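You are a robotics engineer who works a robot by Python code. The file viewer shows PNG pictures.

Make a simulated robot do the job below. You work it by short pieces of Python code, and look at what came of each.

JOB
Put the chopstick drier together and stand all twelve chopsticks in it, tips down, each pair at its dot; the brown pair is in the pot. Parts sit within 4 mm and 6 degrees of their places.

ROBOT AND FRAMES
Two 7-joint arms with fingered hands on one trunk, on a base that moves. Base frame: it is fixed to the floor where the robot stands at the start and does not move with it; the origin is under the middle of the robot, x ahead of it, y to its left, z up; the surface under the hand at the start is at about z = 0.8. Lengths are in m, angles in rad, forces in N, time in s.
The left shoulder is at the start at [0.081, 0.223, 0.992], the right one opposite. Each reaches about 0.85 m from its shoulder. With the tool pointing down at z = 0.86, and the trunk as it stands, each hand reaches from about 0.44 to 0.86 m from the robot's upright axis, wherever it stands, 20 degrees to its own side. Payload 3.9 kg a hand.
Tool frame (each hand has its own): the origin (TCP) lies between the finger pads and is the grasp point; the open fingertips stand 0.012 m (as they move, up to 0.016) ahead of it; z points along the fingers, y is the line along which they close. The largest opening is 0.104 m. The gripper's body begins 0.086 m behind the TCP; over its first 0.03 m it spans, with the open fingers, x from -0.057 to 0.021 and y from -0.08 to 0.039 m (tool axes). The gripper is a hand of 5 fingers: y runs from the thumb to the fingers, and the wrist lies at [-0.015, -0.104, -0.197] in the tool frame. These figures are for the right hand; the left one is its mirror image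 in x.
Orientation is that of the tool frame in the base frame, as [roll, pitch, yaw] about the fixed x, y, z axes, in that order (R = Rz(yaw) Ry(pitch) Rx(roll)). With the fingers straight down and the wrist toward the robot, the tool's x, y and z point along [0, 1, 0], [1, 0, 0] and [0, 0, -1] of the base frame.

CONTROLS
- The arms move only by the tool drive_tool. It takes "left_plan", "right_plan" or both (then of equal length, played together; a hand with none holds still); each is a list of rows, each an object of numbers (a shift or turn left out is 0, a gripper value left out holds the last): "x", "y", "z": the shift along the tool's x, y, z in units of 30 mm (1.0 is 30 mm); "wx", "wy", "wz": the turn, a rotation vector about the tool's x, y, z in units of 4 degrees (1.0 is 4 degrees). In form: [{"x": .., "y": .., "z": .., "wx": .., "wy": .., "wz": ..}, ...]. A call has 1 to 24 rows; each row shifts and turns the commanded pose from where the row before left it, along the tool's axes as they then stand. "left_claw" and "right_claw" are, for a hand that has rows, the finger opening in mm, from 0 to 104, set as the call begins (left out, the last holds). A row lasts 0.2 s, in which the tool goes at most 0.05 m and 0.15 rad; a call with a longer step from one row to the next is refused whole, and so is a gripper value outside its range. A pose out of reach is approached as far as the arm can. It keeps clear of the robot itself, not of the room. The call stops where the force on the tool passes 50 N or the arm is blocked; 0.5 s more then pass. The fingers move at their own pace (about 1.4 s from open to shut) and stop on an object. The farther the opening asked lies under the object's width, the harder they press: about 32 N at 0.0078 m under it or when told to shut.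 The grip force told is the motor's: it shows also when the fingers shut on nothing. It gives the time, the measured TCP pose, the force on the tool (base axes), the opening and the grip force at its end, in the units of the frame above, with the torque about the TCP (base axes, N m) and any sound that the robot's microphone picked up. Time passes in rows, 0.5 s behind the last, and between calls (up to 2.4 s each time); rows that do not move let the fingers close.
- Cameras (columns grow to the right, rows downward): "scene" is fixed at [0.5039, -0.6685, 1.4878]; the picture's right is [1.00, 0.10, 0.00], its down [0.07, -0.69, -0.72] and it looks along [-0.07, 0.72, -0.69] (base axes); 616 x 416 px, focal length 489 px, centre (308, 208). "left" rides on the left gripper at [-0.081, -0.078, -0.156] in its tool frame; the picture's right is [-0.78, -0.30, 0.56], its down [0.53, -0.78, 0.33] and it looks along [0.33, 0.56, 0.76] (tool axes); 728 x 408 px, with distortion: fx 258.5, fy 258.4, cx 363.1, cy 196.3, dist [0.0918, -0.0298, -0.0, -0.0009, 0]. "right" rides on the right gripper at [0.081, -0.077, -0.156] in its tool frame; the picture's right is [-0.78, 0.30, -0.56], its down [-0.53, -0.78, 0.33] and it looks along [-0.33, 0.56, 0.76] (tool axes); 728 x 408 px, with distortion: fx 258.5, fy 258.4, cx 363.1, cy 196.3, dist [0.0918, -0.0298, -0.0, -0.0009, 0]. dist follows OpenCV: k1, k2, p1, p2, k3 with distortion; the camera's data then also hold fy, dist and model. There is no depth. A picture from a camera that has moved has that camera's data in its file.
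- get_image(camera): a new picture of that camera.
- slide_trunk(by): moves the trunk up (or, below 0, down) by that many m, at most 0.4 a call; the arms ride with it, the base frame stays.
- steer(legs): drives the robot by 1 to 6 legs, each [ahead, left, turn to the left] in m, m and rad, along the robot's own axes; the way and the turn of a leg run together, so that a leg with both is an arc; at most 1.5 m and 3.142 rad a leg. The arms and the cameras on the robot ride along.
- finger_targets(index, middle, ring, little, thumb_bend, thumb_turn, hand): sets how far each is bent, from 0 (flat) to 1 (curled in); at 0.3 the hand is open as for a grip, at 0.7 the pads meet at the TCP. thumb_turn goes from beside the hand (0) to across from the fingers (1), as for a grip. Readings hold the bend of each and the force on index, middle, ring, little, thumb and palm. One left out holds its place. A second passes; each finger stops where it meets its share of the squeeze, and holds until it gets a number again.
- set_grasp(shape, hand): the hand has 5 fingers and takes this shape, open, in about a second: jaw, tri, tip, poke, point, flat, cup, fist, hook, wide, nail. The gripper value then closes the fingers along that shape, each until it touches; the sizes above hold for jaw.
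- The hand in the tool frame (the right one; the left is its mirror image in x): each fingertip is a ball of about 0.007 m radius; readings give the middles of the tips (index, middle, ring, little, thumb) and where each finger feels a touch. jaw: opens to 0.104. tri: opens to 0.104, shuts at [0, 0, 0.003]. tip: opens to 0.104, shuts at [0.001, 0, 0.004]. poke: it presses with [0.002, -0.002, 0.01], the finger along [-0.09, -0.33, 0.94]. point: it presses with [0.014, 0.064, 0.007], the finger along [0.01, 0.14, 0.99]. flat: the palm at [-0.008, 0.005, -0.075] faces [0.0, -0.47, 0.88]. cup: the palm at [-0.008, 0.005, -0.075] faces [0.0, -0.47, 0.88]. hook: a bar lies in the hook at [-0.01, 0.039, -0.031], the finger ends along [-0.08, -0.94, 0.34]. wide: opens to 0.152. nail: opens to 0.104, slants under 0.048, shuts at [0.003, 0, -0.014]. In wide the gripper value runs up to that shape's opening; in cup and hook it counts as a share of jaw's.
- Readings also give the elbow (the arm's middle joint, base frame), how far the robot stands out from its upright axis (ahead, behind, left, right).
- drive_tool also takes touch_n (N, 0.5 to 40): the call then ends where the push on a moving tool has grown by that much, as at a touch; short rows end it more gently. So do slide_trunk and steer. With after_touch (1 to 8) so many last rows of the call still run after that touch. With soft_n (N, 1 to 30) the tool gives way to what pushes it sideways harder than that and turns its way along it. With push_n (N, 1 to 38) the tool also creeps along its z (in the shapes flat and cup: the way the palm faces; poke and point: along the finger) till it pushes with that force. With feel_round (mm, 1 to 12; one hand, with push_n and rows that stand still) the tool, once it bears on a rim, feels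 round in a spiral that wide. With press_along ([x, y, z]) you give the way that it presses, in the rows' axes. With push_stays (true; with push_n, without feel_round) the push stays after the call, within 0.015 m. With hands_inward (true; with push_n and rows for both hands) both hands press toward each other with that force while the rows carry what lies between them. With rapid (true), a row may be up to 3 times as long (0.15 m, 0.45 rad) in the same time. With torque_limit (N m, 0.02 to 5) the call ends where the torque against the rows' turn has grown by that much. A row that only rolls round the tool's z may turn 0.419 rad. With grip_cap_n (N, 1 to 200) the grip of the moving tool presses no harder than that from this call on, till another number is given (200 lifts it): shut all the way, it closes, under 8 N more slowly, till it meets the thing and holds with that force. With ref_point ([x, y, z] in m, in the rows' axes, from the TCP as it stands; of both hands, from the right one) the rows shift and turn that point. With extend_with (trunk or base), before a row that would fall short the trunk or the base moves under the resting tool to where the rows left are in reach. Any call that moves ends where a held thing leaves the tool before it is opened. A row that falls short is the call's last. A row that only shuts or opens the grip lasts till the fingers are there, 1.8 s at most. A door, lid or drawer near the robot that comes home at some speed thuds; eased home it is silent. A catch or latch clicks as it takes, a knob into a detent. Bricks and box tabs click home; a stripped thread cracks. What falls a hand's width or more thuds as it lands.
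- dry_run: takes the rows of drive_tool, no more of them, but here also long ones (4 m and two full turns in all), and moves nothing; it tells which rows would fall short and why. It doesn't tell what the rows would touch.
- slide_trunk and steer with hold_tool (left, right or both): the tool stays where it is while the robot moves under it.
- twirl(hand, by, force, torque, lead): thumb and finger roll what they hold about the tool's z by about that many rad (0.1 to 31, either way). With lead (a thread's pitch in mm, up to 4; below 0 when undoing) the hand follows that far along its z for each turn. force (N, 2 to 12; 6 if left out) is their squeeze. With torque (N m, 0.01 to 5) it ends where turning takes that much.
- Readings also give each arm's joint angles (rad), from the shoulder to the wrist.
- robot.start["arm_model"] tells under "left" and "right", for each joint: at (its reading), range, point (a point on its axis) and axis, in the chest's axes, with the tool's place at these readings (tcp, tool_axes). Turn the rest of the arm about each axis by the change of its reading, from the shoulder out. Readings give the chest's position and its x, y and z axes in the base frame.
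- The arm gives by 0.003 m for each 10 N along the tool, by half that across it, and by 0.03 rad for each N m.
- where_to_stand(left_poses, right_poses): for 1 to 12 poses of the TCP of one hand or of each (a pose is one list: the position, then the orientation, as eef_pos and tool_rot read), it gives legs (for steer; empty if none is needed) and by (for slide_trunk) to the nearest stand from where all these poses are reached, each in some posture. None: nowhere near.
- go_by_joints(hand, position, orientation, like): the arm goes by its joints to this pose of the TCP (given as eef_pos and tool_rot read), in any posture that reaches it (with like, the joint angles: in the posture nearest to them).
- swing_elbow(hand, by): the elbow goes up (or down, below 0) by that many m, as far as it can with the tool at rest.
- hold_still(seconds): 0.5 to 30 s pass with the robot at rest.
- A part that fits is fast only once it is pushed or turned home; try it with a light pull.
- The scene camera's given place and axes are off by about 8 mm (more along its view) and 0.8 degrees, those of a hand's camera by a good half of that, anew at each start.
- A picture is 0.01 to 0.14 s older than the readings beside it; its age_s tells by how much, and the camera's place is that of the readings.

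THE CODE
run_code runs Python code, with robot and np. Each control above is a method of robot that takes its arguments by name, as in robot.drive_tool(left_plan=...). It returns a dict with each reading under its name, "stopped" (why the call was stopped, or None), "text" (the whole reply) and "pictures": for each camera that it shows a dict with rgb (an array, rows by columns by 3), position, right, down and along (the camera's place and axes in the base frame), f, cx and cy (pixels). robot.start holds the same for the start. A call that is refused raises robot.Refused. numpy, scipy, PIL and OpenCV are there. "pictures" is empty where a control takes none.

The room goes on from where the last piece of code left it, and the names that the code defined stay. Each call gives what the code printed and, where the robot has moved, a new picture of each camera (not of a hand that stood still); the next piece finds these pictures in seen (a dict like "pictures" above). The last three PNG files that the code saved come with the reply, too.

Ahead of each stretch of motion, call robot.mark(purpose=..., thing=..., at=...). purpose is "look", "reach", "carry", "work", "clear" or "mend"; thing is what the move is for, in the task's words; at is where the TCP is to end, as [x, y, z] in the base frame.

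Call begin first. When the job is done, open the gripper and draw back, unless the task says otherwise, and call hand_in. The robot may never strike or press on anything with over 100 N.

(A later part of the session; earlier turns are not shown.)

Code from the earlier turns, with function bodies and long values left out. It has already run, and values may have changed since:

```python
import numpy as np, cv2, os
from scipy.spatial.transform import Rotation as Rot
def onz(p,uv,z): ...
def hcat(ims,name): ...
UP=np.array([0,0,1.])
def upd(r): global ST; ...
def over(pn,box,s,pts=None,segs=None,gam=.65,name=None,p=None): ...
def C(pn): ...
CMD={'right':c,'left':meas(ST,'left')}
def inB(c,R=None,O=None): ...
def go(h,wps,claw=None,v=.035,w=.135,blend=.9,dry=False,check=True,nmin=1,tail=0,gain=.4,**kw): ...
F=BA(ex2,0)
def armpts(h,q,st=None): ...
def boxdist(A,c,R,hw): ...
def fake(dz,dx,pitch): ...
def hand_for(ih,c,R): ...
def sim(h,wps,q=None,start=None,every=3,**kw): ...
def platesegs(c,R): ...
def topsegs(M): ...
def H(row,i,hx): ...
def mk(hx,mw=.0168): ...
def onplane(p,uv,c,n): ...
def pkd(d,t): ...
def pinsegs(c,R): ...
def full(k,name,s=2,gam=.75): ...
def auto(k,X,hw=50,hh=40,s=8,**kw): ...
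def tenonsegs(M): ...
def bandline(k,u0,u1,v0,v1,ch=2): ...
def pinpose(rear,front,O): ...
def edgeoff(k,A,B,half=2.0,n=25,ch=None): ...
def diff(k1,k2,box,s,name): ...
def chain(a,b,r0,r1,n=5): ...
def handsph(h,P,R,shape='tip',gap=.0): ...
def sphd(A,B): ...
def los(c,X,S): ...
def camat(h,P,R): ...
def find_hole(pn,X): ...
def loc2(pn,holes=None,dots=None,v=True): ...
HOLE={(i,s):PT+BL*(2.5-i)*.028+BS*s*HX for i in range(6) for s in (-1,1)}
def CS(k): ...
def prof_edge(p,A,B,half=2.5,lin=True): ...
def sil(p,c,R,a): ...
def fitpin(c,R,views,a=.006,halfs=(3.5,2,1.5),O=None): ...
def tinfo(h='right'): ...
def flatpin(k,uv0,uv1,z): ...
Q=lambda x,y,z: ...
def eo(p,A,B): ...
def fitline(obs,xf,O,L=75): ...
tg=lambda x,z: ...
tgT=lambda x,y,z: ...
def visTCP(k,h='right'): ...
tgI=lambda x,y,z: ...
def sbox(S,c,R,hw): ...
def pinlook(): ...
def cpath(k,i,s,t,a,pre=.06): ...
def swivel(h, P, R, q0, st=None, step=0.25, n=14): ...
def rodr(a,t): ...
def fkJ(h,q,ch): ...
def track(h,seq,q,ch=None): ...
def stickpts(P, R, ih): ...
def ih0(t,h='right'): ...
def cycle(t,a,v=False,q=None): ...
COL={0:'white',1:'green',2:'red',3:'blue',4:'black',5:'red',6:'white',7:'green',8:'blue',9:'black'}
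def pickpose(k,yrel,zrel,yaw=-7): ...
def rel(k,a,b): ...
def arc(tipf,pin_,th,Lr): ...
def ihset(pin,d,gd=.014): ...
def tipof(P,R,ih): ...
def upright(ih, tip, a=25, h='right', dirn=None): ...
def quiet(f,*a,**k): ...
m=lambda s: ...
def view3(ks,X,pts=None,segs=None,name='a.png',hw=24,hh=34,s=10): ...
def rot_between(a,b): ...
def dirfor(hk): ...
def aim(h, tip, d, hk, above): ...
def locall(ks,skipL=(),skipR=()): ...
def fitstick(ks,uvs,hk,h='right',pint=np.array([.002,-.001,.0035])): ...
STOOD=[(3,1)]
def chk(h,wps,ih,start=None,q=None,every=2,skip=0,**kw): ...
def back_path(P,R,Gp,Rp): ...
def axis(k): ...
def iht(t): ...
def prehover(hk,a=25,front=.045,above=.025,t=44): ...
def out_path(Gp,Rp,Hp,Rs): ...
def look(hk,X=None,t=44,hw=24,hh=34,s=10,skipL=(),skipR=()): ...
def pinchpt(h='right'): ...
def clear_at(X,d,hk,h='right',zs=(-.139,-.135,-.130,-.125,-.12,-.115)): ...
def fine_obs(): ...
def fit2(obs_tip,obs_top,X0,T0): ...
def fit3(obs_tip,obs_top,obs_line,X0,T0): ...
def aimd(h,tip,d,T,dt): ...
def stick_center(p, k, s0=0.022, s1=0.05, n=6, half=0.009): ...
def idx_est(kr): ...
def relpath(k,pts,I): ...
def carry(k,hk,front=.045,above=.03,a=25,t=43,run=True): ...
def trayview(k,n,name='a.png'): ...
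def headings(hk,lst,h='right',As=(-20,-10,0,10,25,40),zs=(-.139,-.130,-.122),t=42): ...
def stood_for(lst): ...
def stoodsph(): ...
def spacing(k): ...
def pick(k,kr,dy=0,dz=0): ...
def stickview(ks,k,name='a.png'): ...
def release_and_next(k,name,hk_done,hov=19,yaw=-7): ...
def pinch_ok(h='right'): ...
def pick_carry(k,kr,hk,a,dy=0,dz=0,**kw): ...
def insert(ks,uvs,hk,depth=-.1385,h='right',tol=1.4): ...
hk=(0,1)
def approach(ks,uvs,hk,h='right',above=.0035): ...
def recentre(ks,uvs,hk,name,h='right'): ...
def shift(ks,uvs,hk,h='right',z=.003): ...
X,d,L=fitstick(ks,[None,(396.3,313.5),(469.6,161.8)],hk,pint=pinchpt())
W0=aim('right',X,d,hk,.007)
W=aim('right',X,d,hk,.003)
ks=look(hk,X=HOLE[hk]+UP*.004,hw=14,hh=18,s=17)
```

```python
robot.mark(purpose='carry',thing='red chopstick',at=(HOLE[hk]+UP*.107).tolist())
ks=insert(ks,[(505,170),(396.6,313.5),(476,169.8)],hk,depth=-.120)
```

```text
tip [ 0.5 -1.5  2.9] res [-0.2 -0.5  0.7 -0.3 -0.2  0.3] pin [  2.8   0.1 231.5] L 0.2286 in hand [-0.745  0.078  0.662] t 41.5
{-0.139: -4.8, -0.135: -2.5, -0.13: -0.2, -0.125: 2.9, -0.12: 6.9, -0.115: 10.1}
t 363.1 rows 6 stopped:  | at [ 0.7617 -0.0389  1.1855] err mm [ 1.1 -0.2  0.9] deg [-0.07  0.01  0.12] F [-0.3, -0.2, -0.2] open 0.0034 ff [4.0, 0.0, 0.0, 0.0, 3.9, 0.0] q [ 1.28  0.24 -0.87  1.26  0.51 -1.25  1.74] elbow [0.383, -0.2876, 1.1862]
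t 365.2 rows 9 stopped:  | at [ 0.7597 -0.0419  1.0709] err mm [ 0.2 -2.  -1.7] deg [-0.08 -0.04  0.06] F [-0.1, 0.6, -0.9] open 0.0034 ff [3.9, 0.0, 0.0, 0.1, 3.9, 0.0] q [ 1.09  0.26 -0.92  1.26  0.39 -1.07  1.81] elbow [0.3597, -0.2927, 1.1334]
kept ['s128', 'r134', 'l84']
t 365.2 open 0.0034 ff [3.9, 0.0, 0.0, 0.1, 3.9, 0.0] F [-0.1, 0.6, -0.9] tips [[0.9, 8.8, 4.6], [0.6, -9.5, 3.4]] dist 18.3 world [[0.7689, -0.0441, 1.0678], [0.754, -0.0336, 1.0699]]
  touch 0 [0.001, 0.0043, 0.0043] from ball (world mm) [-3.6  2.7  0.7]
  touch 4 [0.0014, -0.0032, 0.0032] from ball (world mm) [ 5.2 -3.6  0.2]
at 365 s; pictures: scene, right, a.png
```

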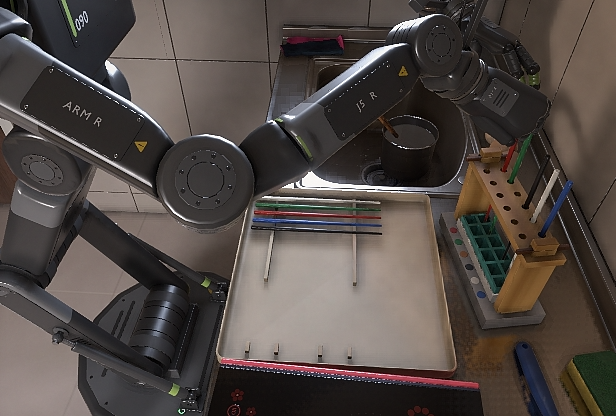

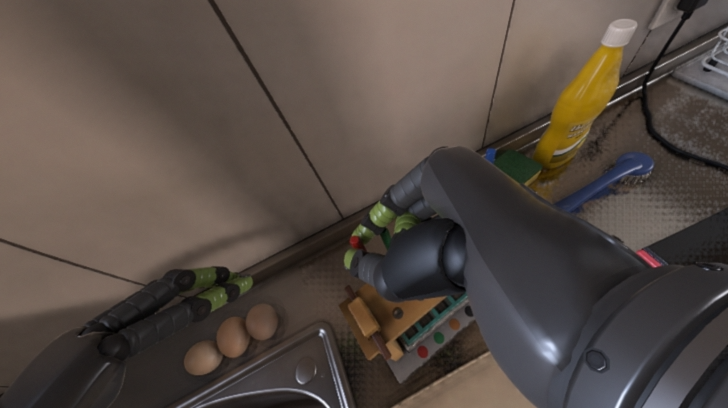

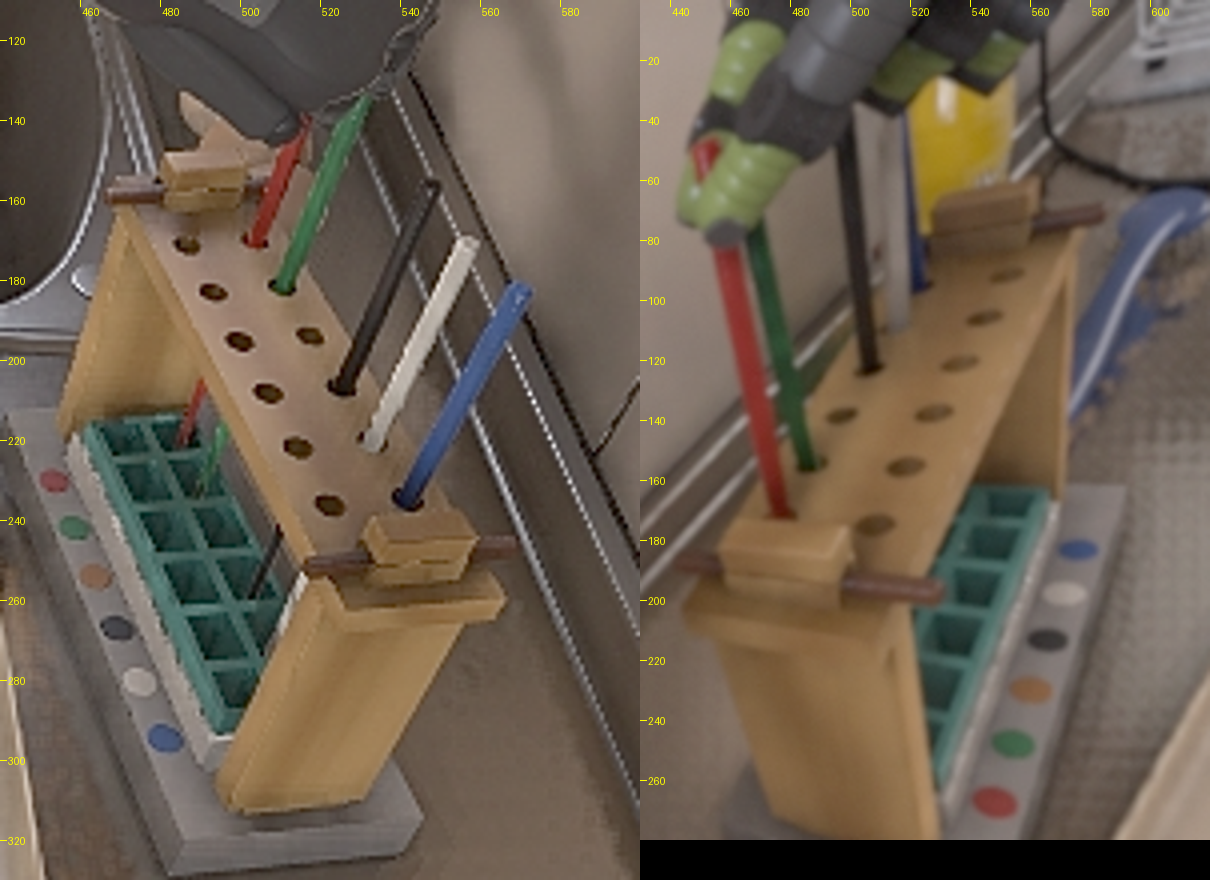

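```python
def carry(k,hk,front=.045,above=.03,a=25,t=43,run=True):
    Hp,Rs=prehover(hk,a=a,front=front,above=above,t=t); wps=out_path(*CMD['right'],Hp,Rs)
    chk('right',wps,iht(t),v=.047,w=.146,blend=.8,every=30); 
    if not run:
        chk('right',wps,iht(t+8),v=.047,w=.146,blend=.8,every=30); return
    robot.mark(purpose='carry',thing=COL[k]+' chopstick',at=(HOLE[hk]+UP*.09).tolist())
    go('right',wps,v=.047,w=.146,blend=.8)
    upd(robot.drive_tool(right_plan=[dict(x=0.)]*2,grip_cap_n=4))
    return look(hk,t=t,hw=30,hh=40,s=8)
ks=release_and_next(4,'red',(0,1))
```

```text
t 366.8 stopped: None open 0.014 grip 0.2 ff [0.0, 0.1, 0.1, 0.0, 0.0, 0.1] F [-1.0, 0.3, 0.5] 
  tips [[0.0003, 0.0135, 0.0041], [-0.0081, -0.0036, -0.0488], [0.0002, -0.016, 0.0028]] {}
0 [ 0.757 -0.044  1.078] tip None [ 1.09  0.27 -0.92  1.27  0.4  -1.08  1.81] el [ 0.36 -0.3   1.13] e 0.000
21 [ 0.355 -0.072  0.838] tip None [ 0.77  0.84 -1.83  2.22 -0.33 -0.82  0.36] el [ 0.23 -0.45  1.1 ] e 0.000
rows 22 maxstep 0.16 err 0.000 {'hand-tray': -0.003, 'hand-hob': 0.215, 'hand-drier': 0.09, 'hand-tenL': 0.085, 'hand-tenR': 0.116, 'hand-other': 0.106, 'hand-stood': 0.019}
t 372.2 rows 22 stopped:  | at [ 0.356  -0.0721  0.8376] err mm [ 1.2 -0.1 -0.4] deg [-0.03 -0.05 -0.17] F [-0.5, -0.3, -0.5] open 0.014 ff [0.0, 0.0, 0.0, 0.0, 0.1, 0.1] q [ 0.78  0.83 -1.86  2.21 -0.35 -0.83  0.39] elbow [0.2334, -0.453, 1.096]
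kept ['s129', 'r135', 'l85']
t 372.2 open 0.014 ff [0.0, 0.0, 0.0, 0.0, 0.1, 0.1] F [-0.5, -0.3, -0.5] tips [[0.3, 13.5, 4.1], [0.2, -16.0, 2.8]] dist 29.5 world [[0.3596, -0.0589, 0.8343], [0.3562, -0.0882, 0.8353]]
s129 (230, 192, 290, 264) 10
r135 (291, 190, 391, 280) 8
index (along,left,up): vis [16.2  6.1 16.2] read [18.   7.2 17.5] cmd [17.3  7.3 17.7]
l85 12 pose fix [-1.9 -4.  -4.1 -1.2 -2.8 -2.3] res 8.2
at 372 s; pictures: scene, right, a.png, b.png
```

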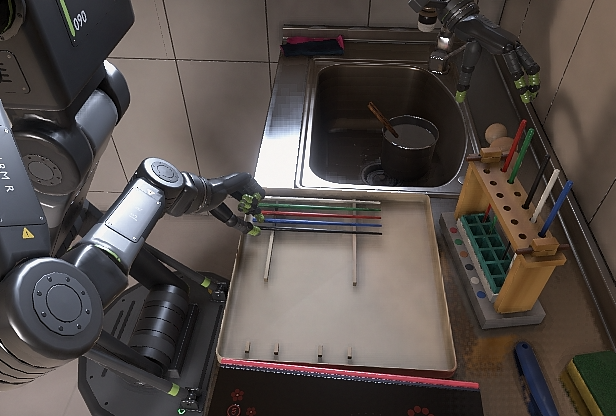

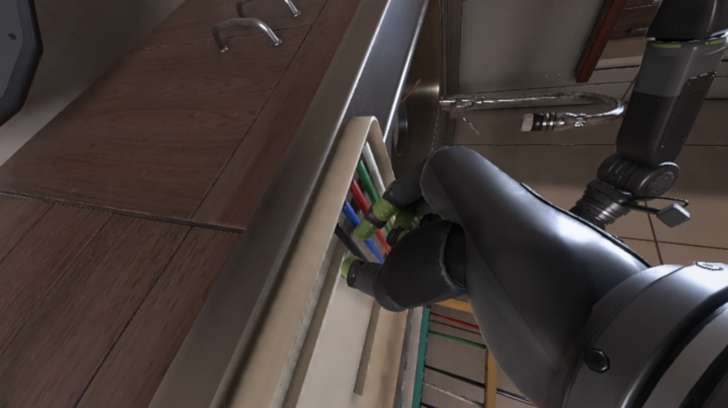

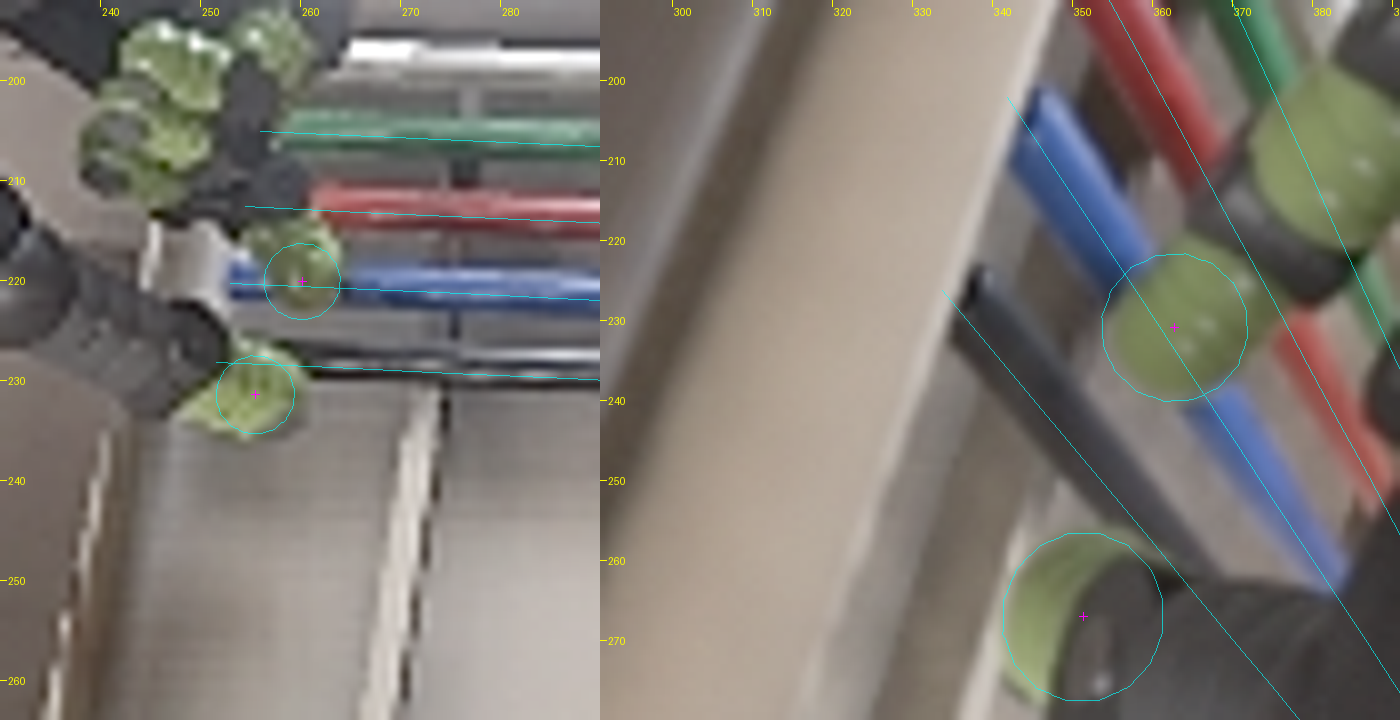

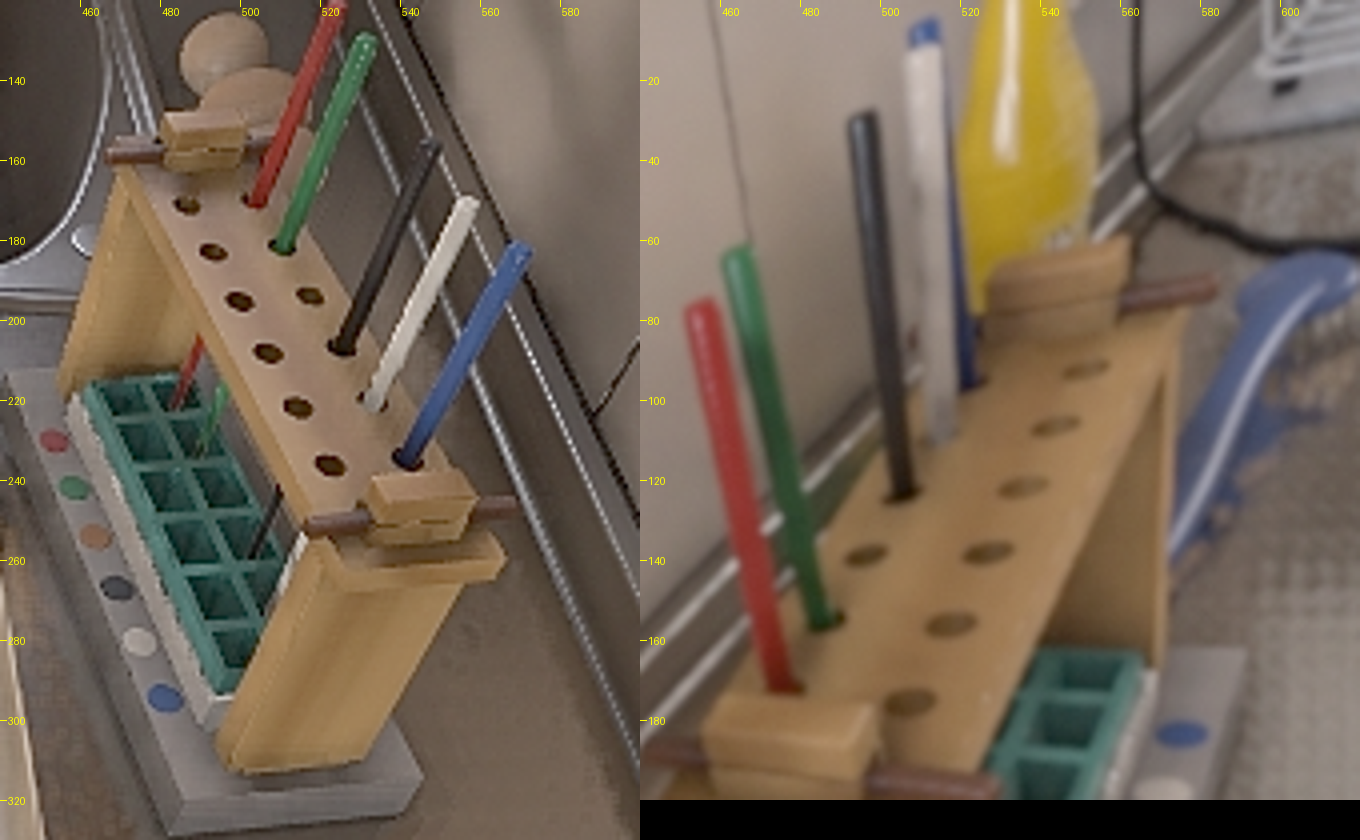

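```python
hk=(3,-1); ks=pick_carry(4,ks[1],hk,20,dy=-.5,front=.035,above=.028)
```

```text
spacing 20.05121493763963
index now [16.5  7.8 17. ]
t 373.7 rows 6 stopped:  | at [ 0.3538 -0.077   0.8201] err mm [-0.2  0.3 -0.8] deg [-0.04  0.2  -0.08] F [-0.7, -0.8, -0.1] open 0.014 ff [0.0, 0.1, 0.1, 0.1, 0.0, 0.1] q [ 0.74  0.83 -1.85  2.16 -0.39 -0.79  0.41] elbow [0.2225, -0.4524, 1.0932]
t 374.9 stopped: None open 0.0037 grip 10.1 ff [8.3, 0.0, 0.1, 0.1, 8.4, 0.1] F [0.3, -0.6, 0.5] 
  tips [[0.0007, 0.0082, 0.0035], [-0.0089, -0.0028, -0.0499], [0.0006, -0.0077, 0.0014]] {'right_touch': [[0.0008, 0.0041, 0.0042], None, None, None, [0.0003, -0.0032, 0.0024]]}
t 374.9 open 0.0037 ff [8.3, 0.0, 0.1, 0.1, 8.4, 0.1] F [0.3, -0.6, 0.5] tips [[0.7, 8.2, 3.5], [0.6, -7.7, 1.4]] dist 16.0 world [[0.3564, -0.0689, 0.8172], [0.3537, -0.0846, 0.8188]]
  touch 0 [0.0008, 0.0041, 0.0042] from ball (world mm) [-0.  -4.1 -0.6]
  touch 4 [0.0003, -0.0032, 0.0024] from ball (world mm) [ 1.3  4.4 -0.6]
kept ['s130', 'r136']
s130 (230, 192, 290, 264) 10
r136 (312, 189, 412, 279) 8
index (along,left,up): vis [13.5 -2.9  0.4] read [14.5 -2.7  0.4] cmd [14.4 -3.   0.6]
every row is in reach
0 [ 0.354 -0.077  0.825] tip [ 0.58  -0.101  0.813] [ 0.76  0.84 -1.85  2.17 -0.38 -0.79  0.4 ] el [ 0.23 -0.45  1.1 ] e 0.000
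22 [ 0.711 -0.135  1.22 ] tip [ 0.714 -0.132  0.993] [ 1.21  0.35 -0.79  1.6   0.24 -1.64  1.94] el [ 0.37 -0.32  1.17] e 0.000
rows 23 maxstep 0.13 err 0.000 {'hand-tray': -0.015, 'hand-hob': 0.205, 'hand-drier': 0.222, 'hand-tenL': 0.207, 'hand-tenR': 0.224, 'hand-other': 0.212, 'hand-stood': 0.157, 'st-tray': -0.015, 'st-hob': 0.143, 'st-drier': 0.033, 'st-tenL': 0.105, 'st-tenR': 0.073, 'st-other': 0.207, 'st-wall': 0.206, 'st-stood': 0.052}
t 380.0 rows 23 stopped:  | at [ 0.7118 -0.1352  1.2214] err mm [ 0.7 -0.3  1.2] deg [0.02 0.06 0.19] F [-0.3, 0.0, 0.1] open 0.0035 ff [9.2, 0.1, 0.0, 0.0, 9.0, 0.0] q [ 1.21  0.35 -0.78  1.61  0.24 -1.65  1.94] elbow [0.3679, -0.322, 1.171]
kept ['s131', 'r137', 'l86']
t 381.5 open 0.0044 ff [3.5, 0.1, 0.1, 0.1, 3.4, 0.0] F [-0.5, 0.1, 0.4] tips [[1.2, 9.0, 3.9], [0.9, -8.4, 3.4]] dist 17.4 world [[0.7194, -0.1393, 1.2197], [0.7098, -0.1248, 1.2196]]
  touch 0 [0.0005, 0.0037, 0.0033] from ball (world mm) [-3.6  4.  -0.2]
  touch 4 [0.0008, -0.0031, 0.0026] from ball (world mm) [ 2.2 -4.9  0.5]
r137 9 pose fix [-0.4 -1.2 -0.1 -1.3 -0.5 -1.4] res 2.8
l86 9 pose fix [-1.4 -2.5 -1.6 -0.9 -2.9 -1.9] res 1.3
s131 (459, 155, 519, 235)
r137 (361, 287, 421, 367)
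l86 (552, 50, 612, 130)
at 382 s; pictures: scene, right, b.png, a.png
```

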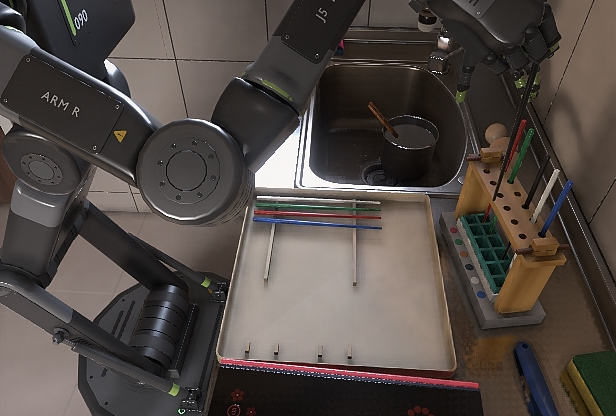

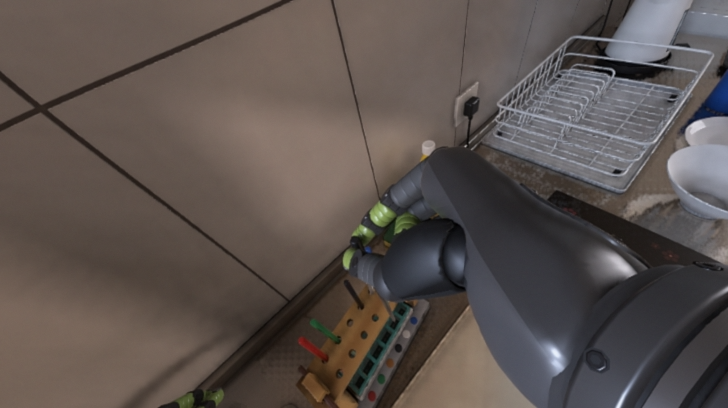

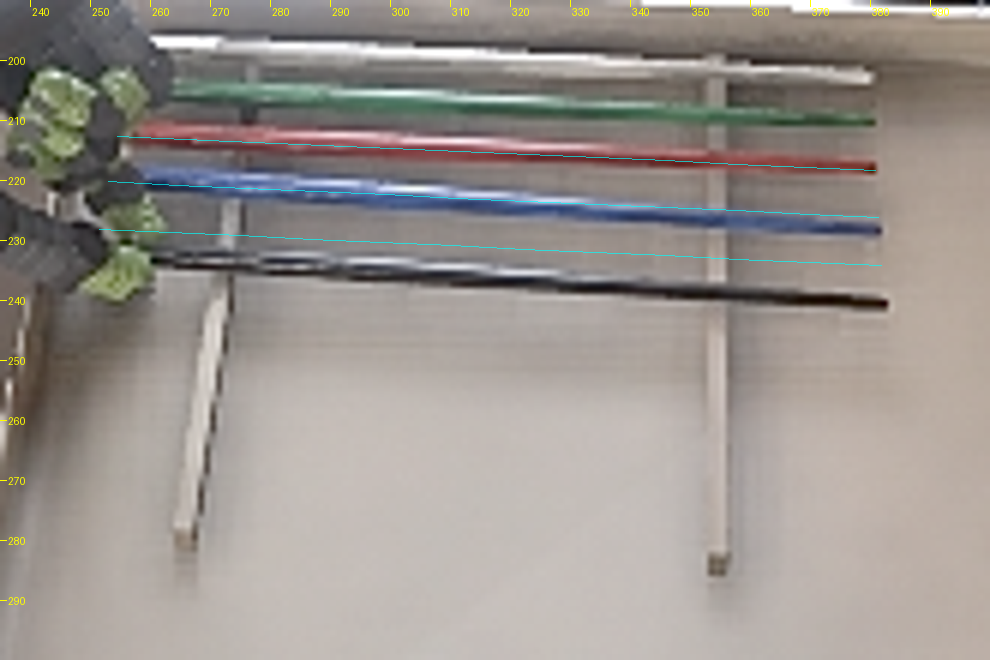

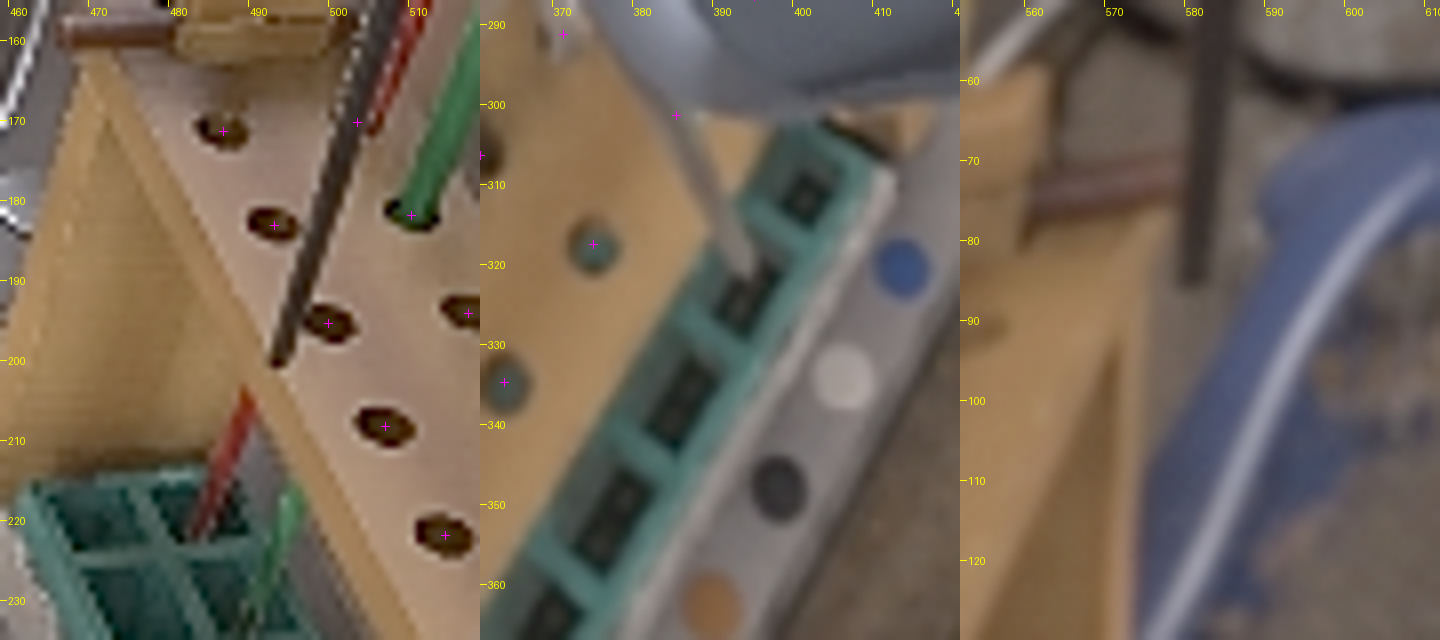

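```python
trayview(ks[0],3,'b.png')
ks=approach(ks,[(493.6,200.3),(394.6,321),(581,85.7)],hk)
```

```text
tip [-32.2  -8.6  28.3] res [-0.2 -0.1 -0.6 -0.5  0.3  0.2] pin [-35.6   0.  255.5] L 0.2274 in hand [-0.74   0.029  0.672] t 42.2
t 383.3 rows 7 stopped:  | at [ 0.743  -0.1276  1.1975] err mm [-0.8  0.9  1.5] deg [ 0.06 -0.15  0.06] F [0.8, -0.8, -0.8] open 0.0058 ff [3.6, 0.0, 0.0, 0.0, 3.6, 0.0] q [ 1.2   0.32 -0.79  1.47  0.24 -1.53  1.96] elbow [0.3718, -0.3122, 1.1686]
kept ['s132', 'r138', 'l87']
t 383.3 open 0.0058 ff [3.6, 0.0, 0.0, 0.0, 3.6, 0.0] F [0.8, -0.8, -0.8] tips [[1.2, 9.0, 3.9], [-0.7, -8.8, 2.7]] dist 17.9 world [[0.7509, -0.1333, 1.1956], [0.7397, -0.1192, 1.1954]]
  touch 0 [0.0004, 0.0041, 0.0042] from ball (world mm) [-2.8  4.  -0.7]
  touch 4 [-0.0004, -0.0033, 0.0035] from ball (world mm) [ 3.6 -4.3 -0.5]
r138 9 pose fix [ 1.   0.8  0.1 -0.9 -0.6 -3. ] res 6.2
l87 9 pose fix [-1.3 -2.6 -2.3 -0.8 -3.1 -2.1] res 1.3
s132 (493, 188, 521, 224)
r138 (380, 302, 408, 338)
l87 (521, 100, 549, 136)
at 383 s; pictures: scene, right, b.png, a.png
```

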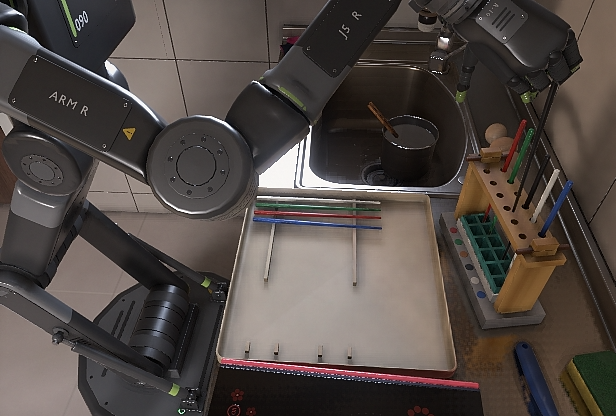

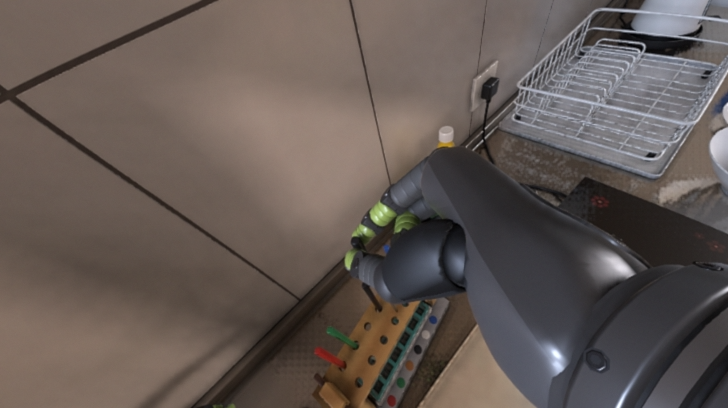

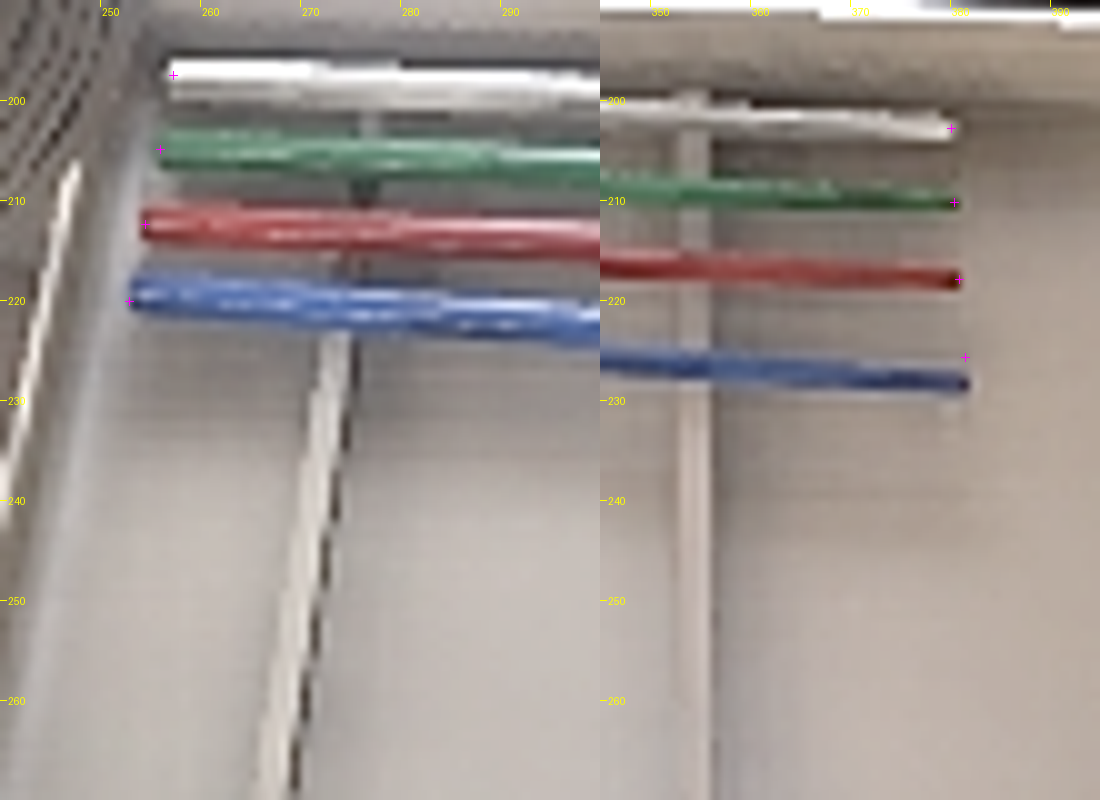

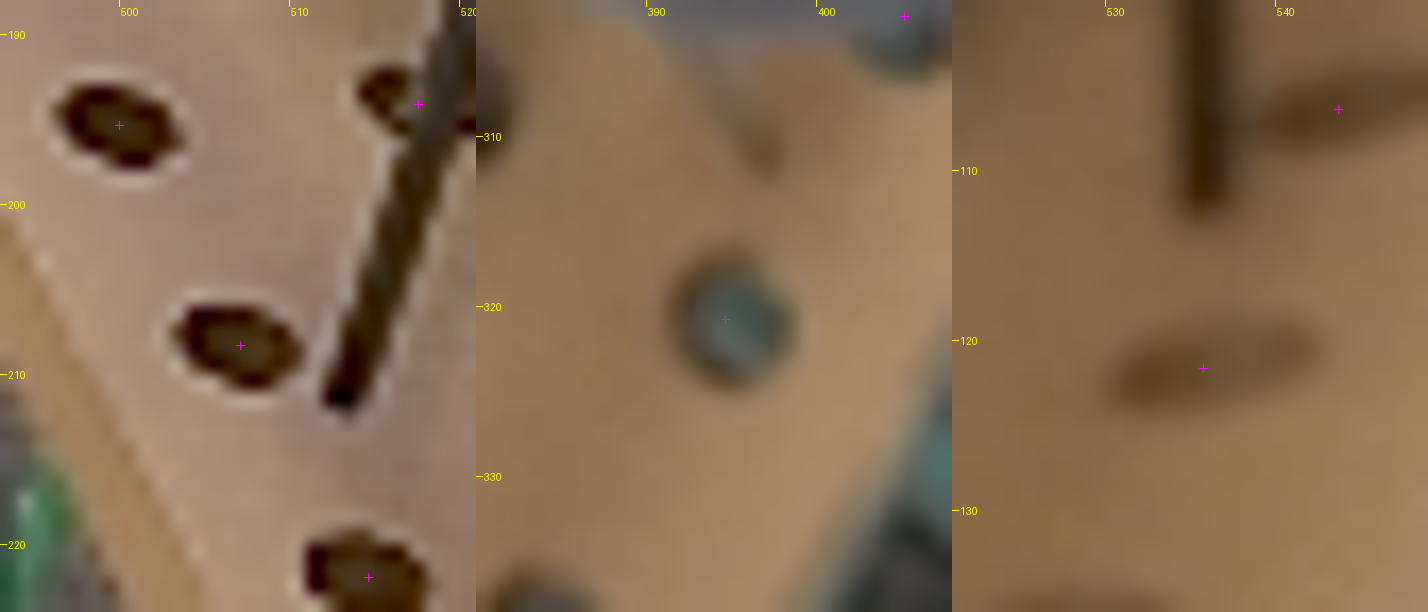

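```python
F['end3']=onz(C('s131'),np.array([253.2,219.6]),.8183); F['tip3']=onz(C('s131'),np.array([381.8,228.3]),.8183); print(F['end3'],F['tip3'])
def reaim(ks,uvs,hk,h='right'):
    X,d,L=fitstick(ks,uvs,hk,h=h,pint=pinchpt(h))
    W0=aim(h,X,d,hk,.007); W=aim(h,X,d,hk,.003)
    go(h,[(*W0,.004),(*W,.003)],w=.025,blend=.3,gain=0)
    return look(hk,X=HOLE[hk]+UP*.004,hw=14,hh=18,s=17)
ks=reaim(ks,[(513,211.7),(397,311.8),(535.8,112.3)],hk)
```

```text
[ 0.3413 -0.0462  0.8183] [ 0.5803 -0.0451  0.8183]
tip [  2.7 -11.2   4. ] res [-0.3 -0.1 -0.1 -0.2 -0.   0. ] pin [ -3.9  -1.2 229.2] L 0.2255 in hand [-0.741  0.082  0.667] t 41.8
t 384.5 rows 4 stopped:  | at [ 0.744  -0.1257  1.1959] err mm [-0.8  1.1  0. ] deg [-0.19  0.17 -0.03] F [0.1, 0.5, 0.1] open 0.0058 ff [3.5, 0.0, 0.1, 0.1, 3.5, 0.1] q [ 1.21  0.3  -0.77  1.44  0.27 -1.54  1.95] elbow [0.3711, -0.3076, 1.1696]
kept ['s133', 'r139', 'l88']
t 384.5 open 0.0058 ff [3.5, 0.0, 0.1, 0.1, 3.5, 0.1] F [0.1, 0.5, 0.1] tips [[1.2, 9.0, 3.9], [-0.7, -8.8, 2.7]] dist 17.9 world [[0.7518, -0.1313, 1.1935], [0.7406, -0.1173, 1.1942]]
  touch 0 [0.0007, 0.0039, 0.0044] from ball (world mm) [-2.6  4.4 -0.3]
  touch 4 [0.0008, -0.0029, 0.0029] from ball (world mm) [ 4.1 -4.5  0.5]
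r139 10 pose fix [ 1.   0.4 -0.2 -1.9 -1.1 -2.5] res 4.6
l88 9 pose fix [-1.2 -1.8 -1.4 -0.7 -3.  -1.9] res 1.7
s133 (493, 188, 521, 224)
r139 (381, 293, 409, 329)
l88 (521, 100, 549, 136)
at 385 s; pictures: scene, a.png
```

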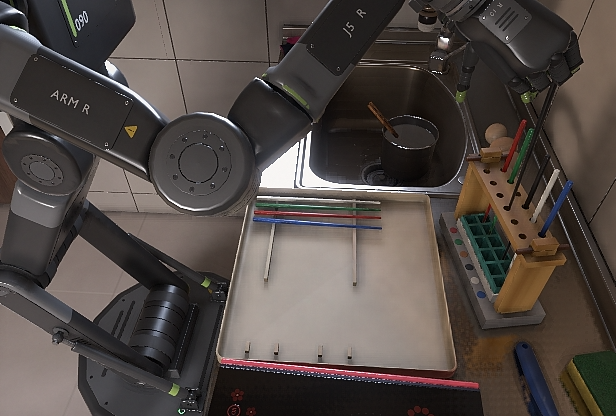

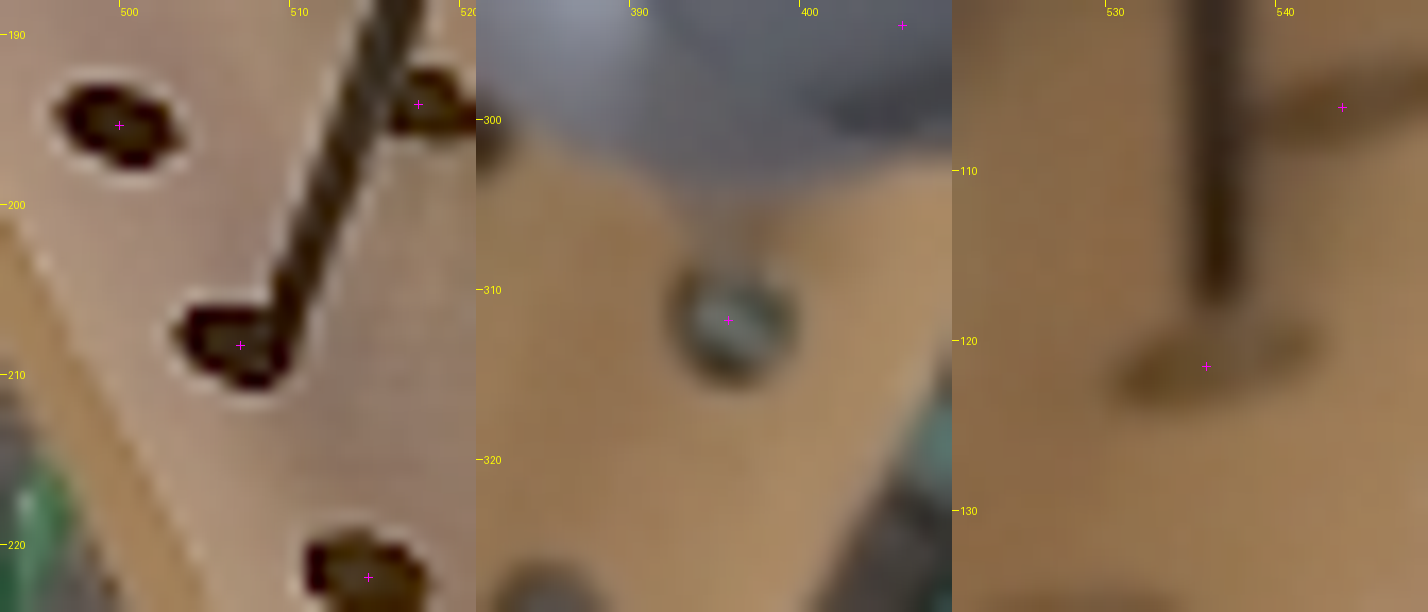

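```python
ks=insert(ks,[(509.2,209.3),(397,311.3),(536.7,118)],hk,depth=-.137)
```

```text
tip [-0.1 -2.6  2. ] res [-1.  -0.6 -0.3 -1.4  0.1  0.4] pin [ -2.9   0.6 229.9] L 0.2279 in hand [-0.737  0.092  0.67 ] t 42.1
{-0.139: 8.6, -0.135: 8.6, -0.13: 8.3, -0.125: 9.3, -0.12: 11.3, -0.115: 14.1}
t 386.0 rows 6 stopped: stopped in row 5 (right hand): the force on the tool changed by as much as was asked; the commanded pose now l | at [ 0.7442 -0.1246  1.1934] err mm [-0.3  0.3  7.5] deg [-0.23  0.15  0.16] F [0.5, -0.2, 1.2] open 0.0062 ff [3.7, 0.1, 0.1, 0.0, 3.7, 0.1] q [ 1.2   0.3  -0.77  1.44  0.26 -1.54  1.95] elbow [0.3702, -0.3071, 1.1692]
kept ['s134', 'r140', 'l89']
t 386.0 open 0.0062 ff [3.7, 0.1, 0.1, 0.0, 3.7, 0.1] F [0.5, -0.2, 1.2] tips [[1.3, 7.8, 3.2], [-0.7, -8.8, 2.7]] dist 16.7 world [[0.751, -0.1294, 1.1917], [0.7408, -0.1162, 1.1917]]
  touch 0 [0.0009, 0.0033, 0.0042] from ball (world mm) [-2.   4.1 -0.6]
  touch 4 [0.0014, -0.0029, 0.0028] from ball (world mm) [ 4.4 -4.3  1.1]
at 386 s; pictures: scene, a.png
```

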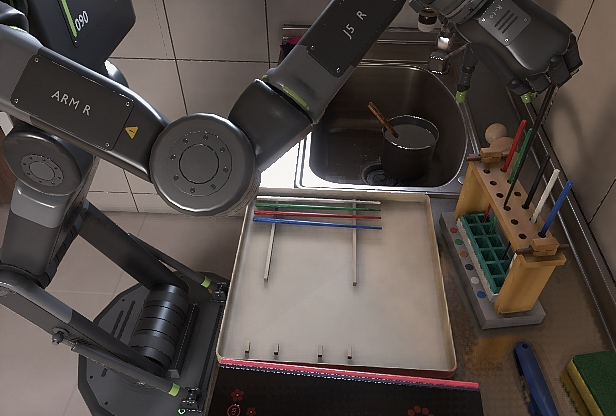

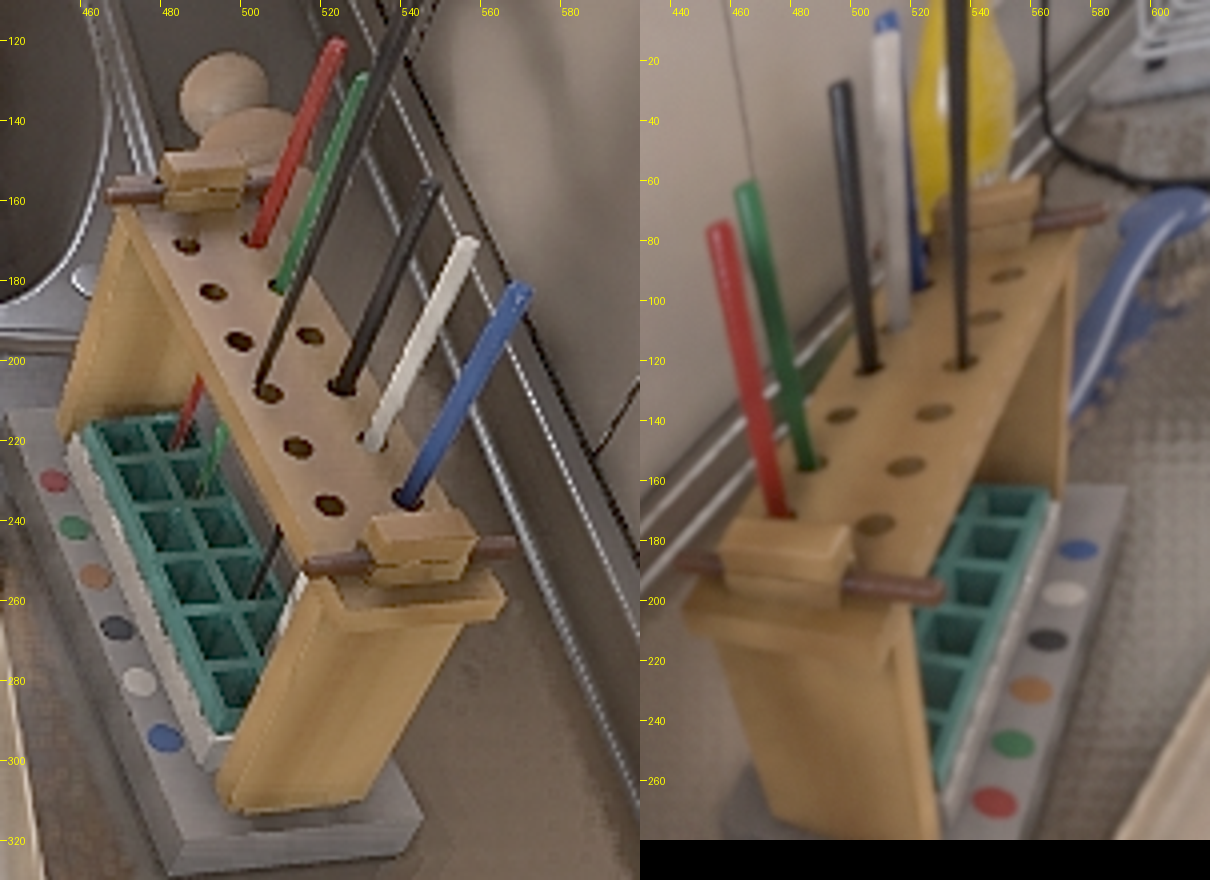

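```python
locall(ks,STOOD+[hk],STOOD+[hk])
view3(ks,HOLE[hk]+UP*.004,pts=HOLE,hw=14,hh=18,s=17)
for k in ('r139',ks[1]):
    Pv,Rv=visTCP(k); print(k,inB(Pv,O=HOLE[hk]),np.degrees(Rot.from_matrix(Rv@visTCP('r139')[1].T).as_rotvec()).round(2))
hcat([over(k,(340,225,415,330),6,gam=.5) for k in ('r138','r139',ks[1])],'b.png')
```

```text
r140 9 pose fix [ 1.1  0.6  0.1 -0.9 -0.8 -0.9] res 5.7
l89 9 pose fix [-0.8 -1.6 -1.2 -0.6 -2.9 -2.2] res 1.3
s134 (493, 188, 521, 224)
r140 (382, 292, 410, 328)
l89 (522, 99, 550, 135)
r139 [ -5.5   0.1 231.9] [0. 0. 0.]
r140 [ -4.8   1.1 229.8] [-0.   -0.03 -0.04]
at 386 s; pictures: a.png, b.png
```

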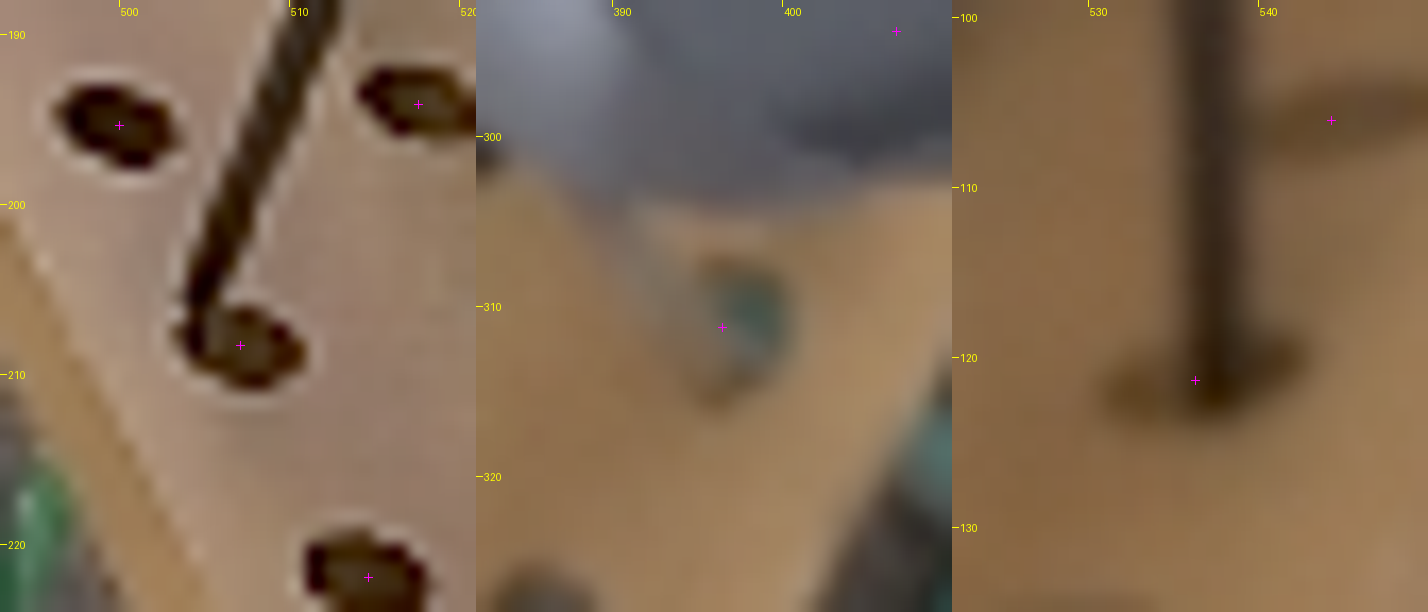

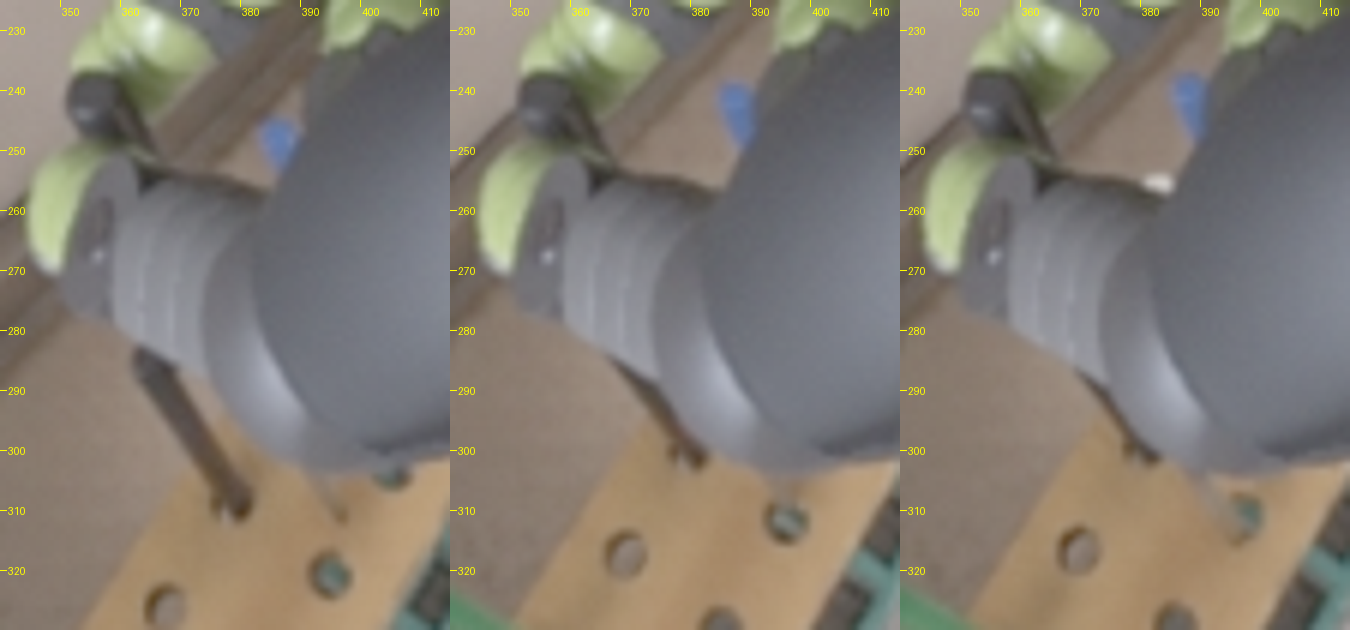

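```python
def recentre(ks,uvs,hk,name,h='right'):
    X,d,L=fitstick(ks,uvs,hk,h=h,pint=pinchpt(h))
    robot.mark(purpose='mend',thing=name+' chopstick',at=(HOLE[hk]+UP*.105).tolist())
    P,R=CMD[h]; lat=(HOLE[hk]-X)*[1,1,0]
    go(h,[(P+UP*.0035,R,.0025),(P+UP*.0035+lat,R,.0018)],blend=.3,gain=0)
    return look(hk,X=HOLE[hk]+UP*.004,hw=14,hh=18,s=17)
ks=recentre(ks,[(504.4,206.7),(396.2,315.3),(537.3,123)],hk,'black')
```

```text
tip [-2.2  4.3  0.3] res [ 0.3 -0.4 -0.  -0.4  0.3  0.4] pin [ -2.6   2.1 228. ] L 0.2277 in hand [-0.74   0.066  0.67 ] t 42.1
t 387.3 rows 5 stopped:  | at [ 0.7473 -0.128   1.1967] err mm [-0.2  0.6 -0.2] deg [-0.23  0.15  0.16] F [0.3, -0.7, -0.2] open 0.0062 ff [3.6, 0.0, 0.0, 0.0, 3.6, 0.1] q [ 1.21  0.3  -0.76  1.43  0.27 -1.53  1.94] elbow [0.3711, -0.3063, 1.1695]
kept ['s135', 'r141', 'l90']
t 387.3 open 0.0062 ff [3.6, 0.0, 0.0, 0.0, 3.6, 0.1] F [0.3, -0.7, -0.2] tips [[1.3, 7.8, 3.2], [-0.7, -8.8, 2.7]] dist 16.7 world [[0.7541, -0.1328, 1.195], [0.7439, -0.1196, 1.195]]
  touch 0 [0.0003, 0.0035, 0.0044] from ball (world mm) [-2.1  3.9 -1.2]
  touch 4 [0.0013, -0.0032, 0.0035] from ball (world mm) [ 4.6 -3.8  0.5]
r141 11 pose fix [ 0.5 -0.   0.8 -0.7 -1.5 -1.1] res 5.3
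l90 9 pose fix [-1.  -2.3 -1.7 -0.8 -3.1 -1.9] res 1.4
s135 (493, 188, 521, 224)
r141 (382, 296, 410, 332)
l90 (521, 100, 549, 136)
at 387 s; pictures: scene, right, a.png
```

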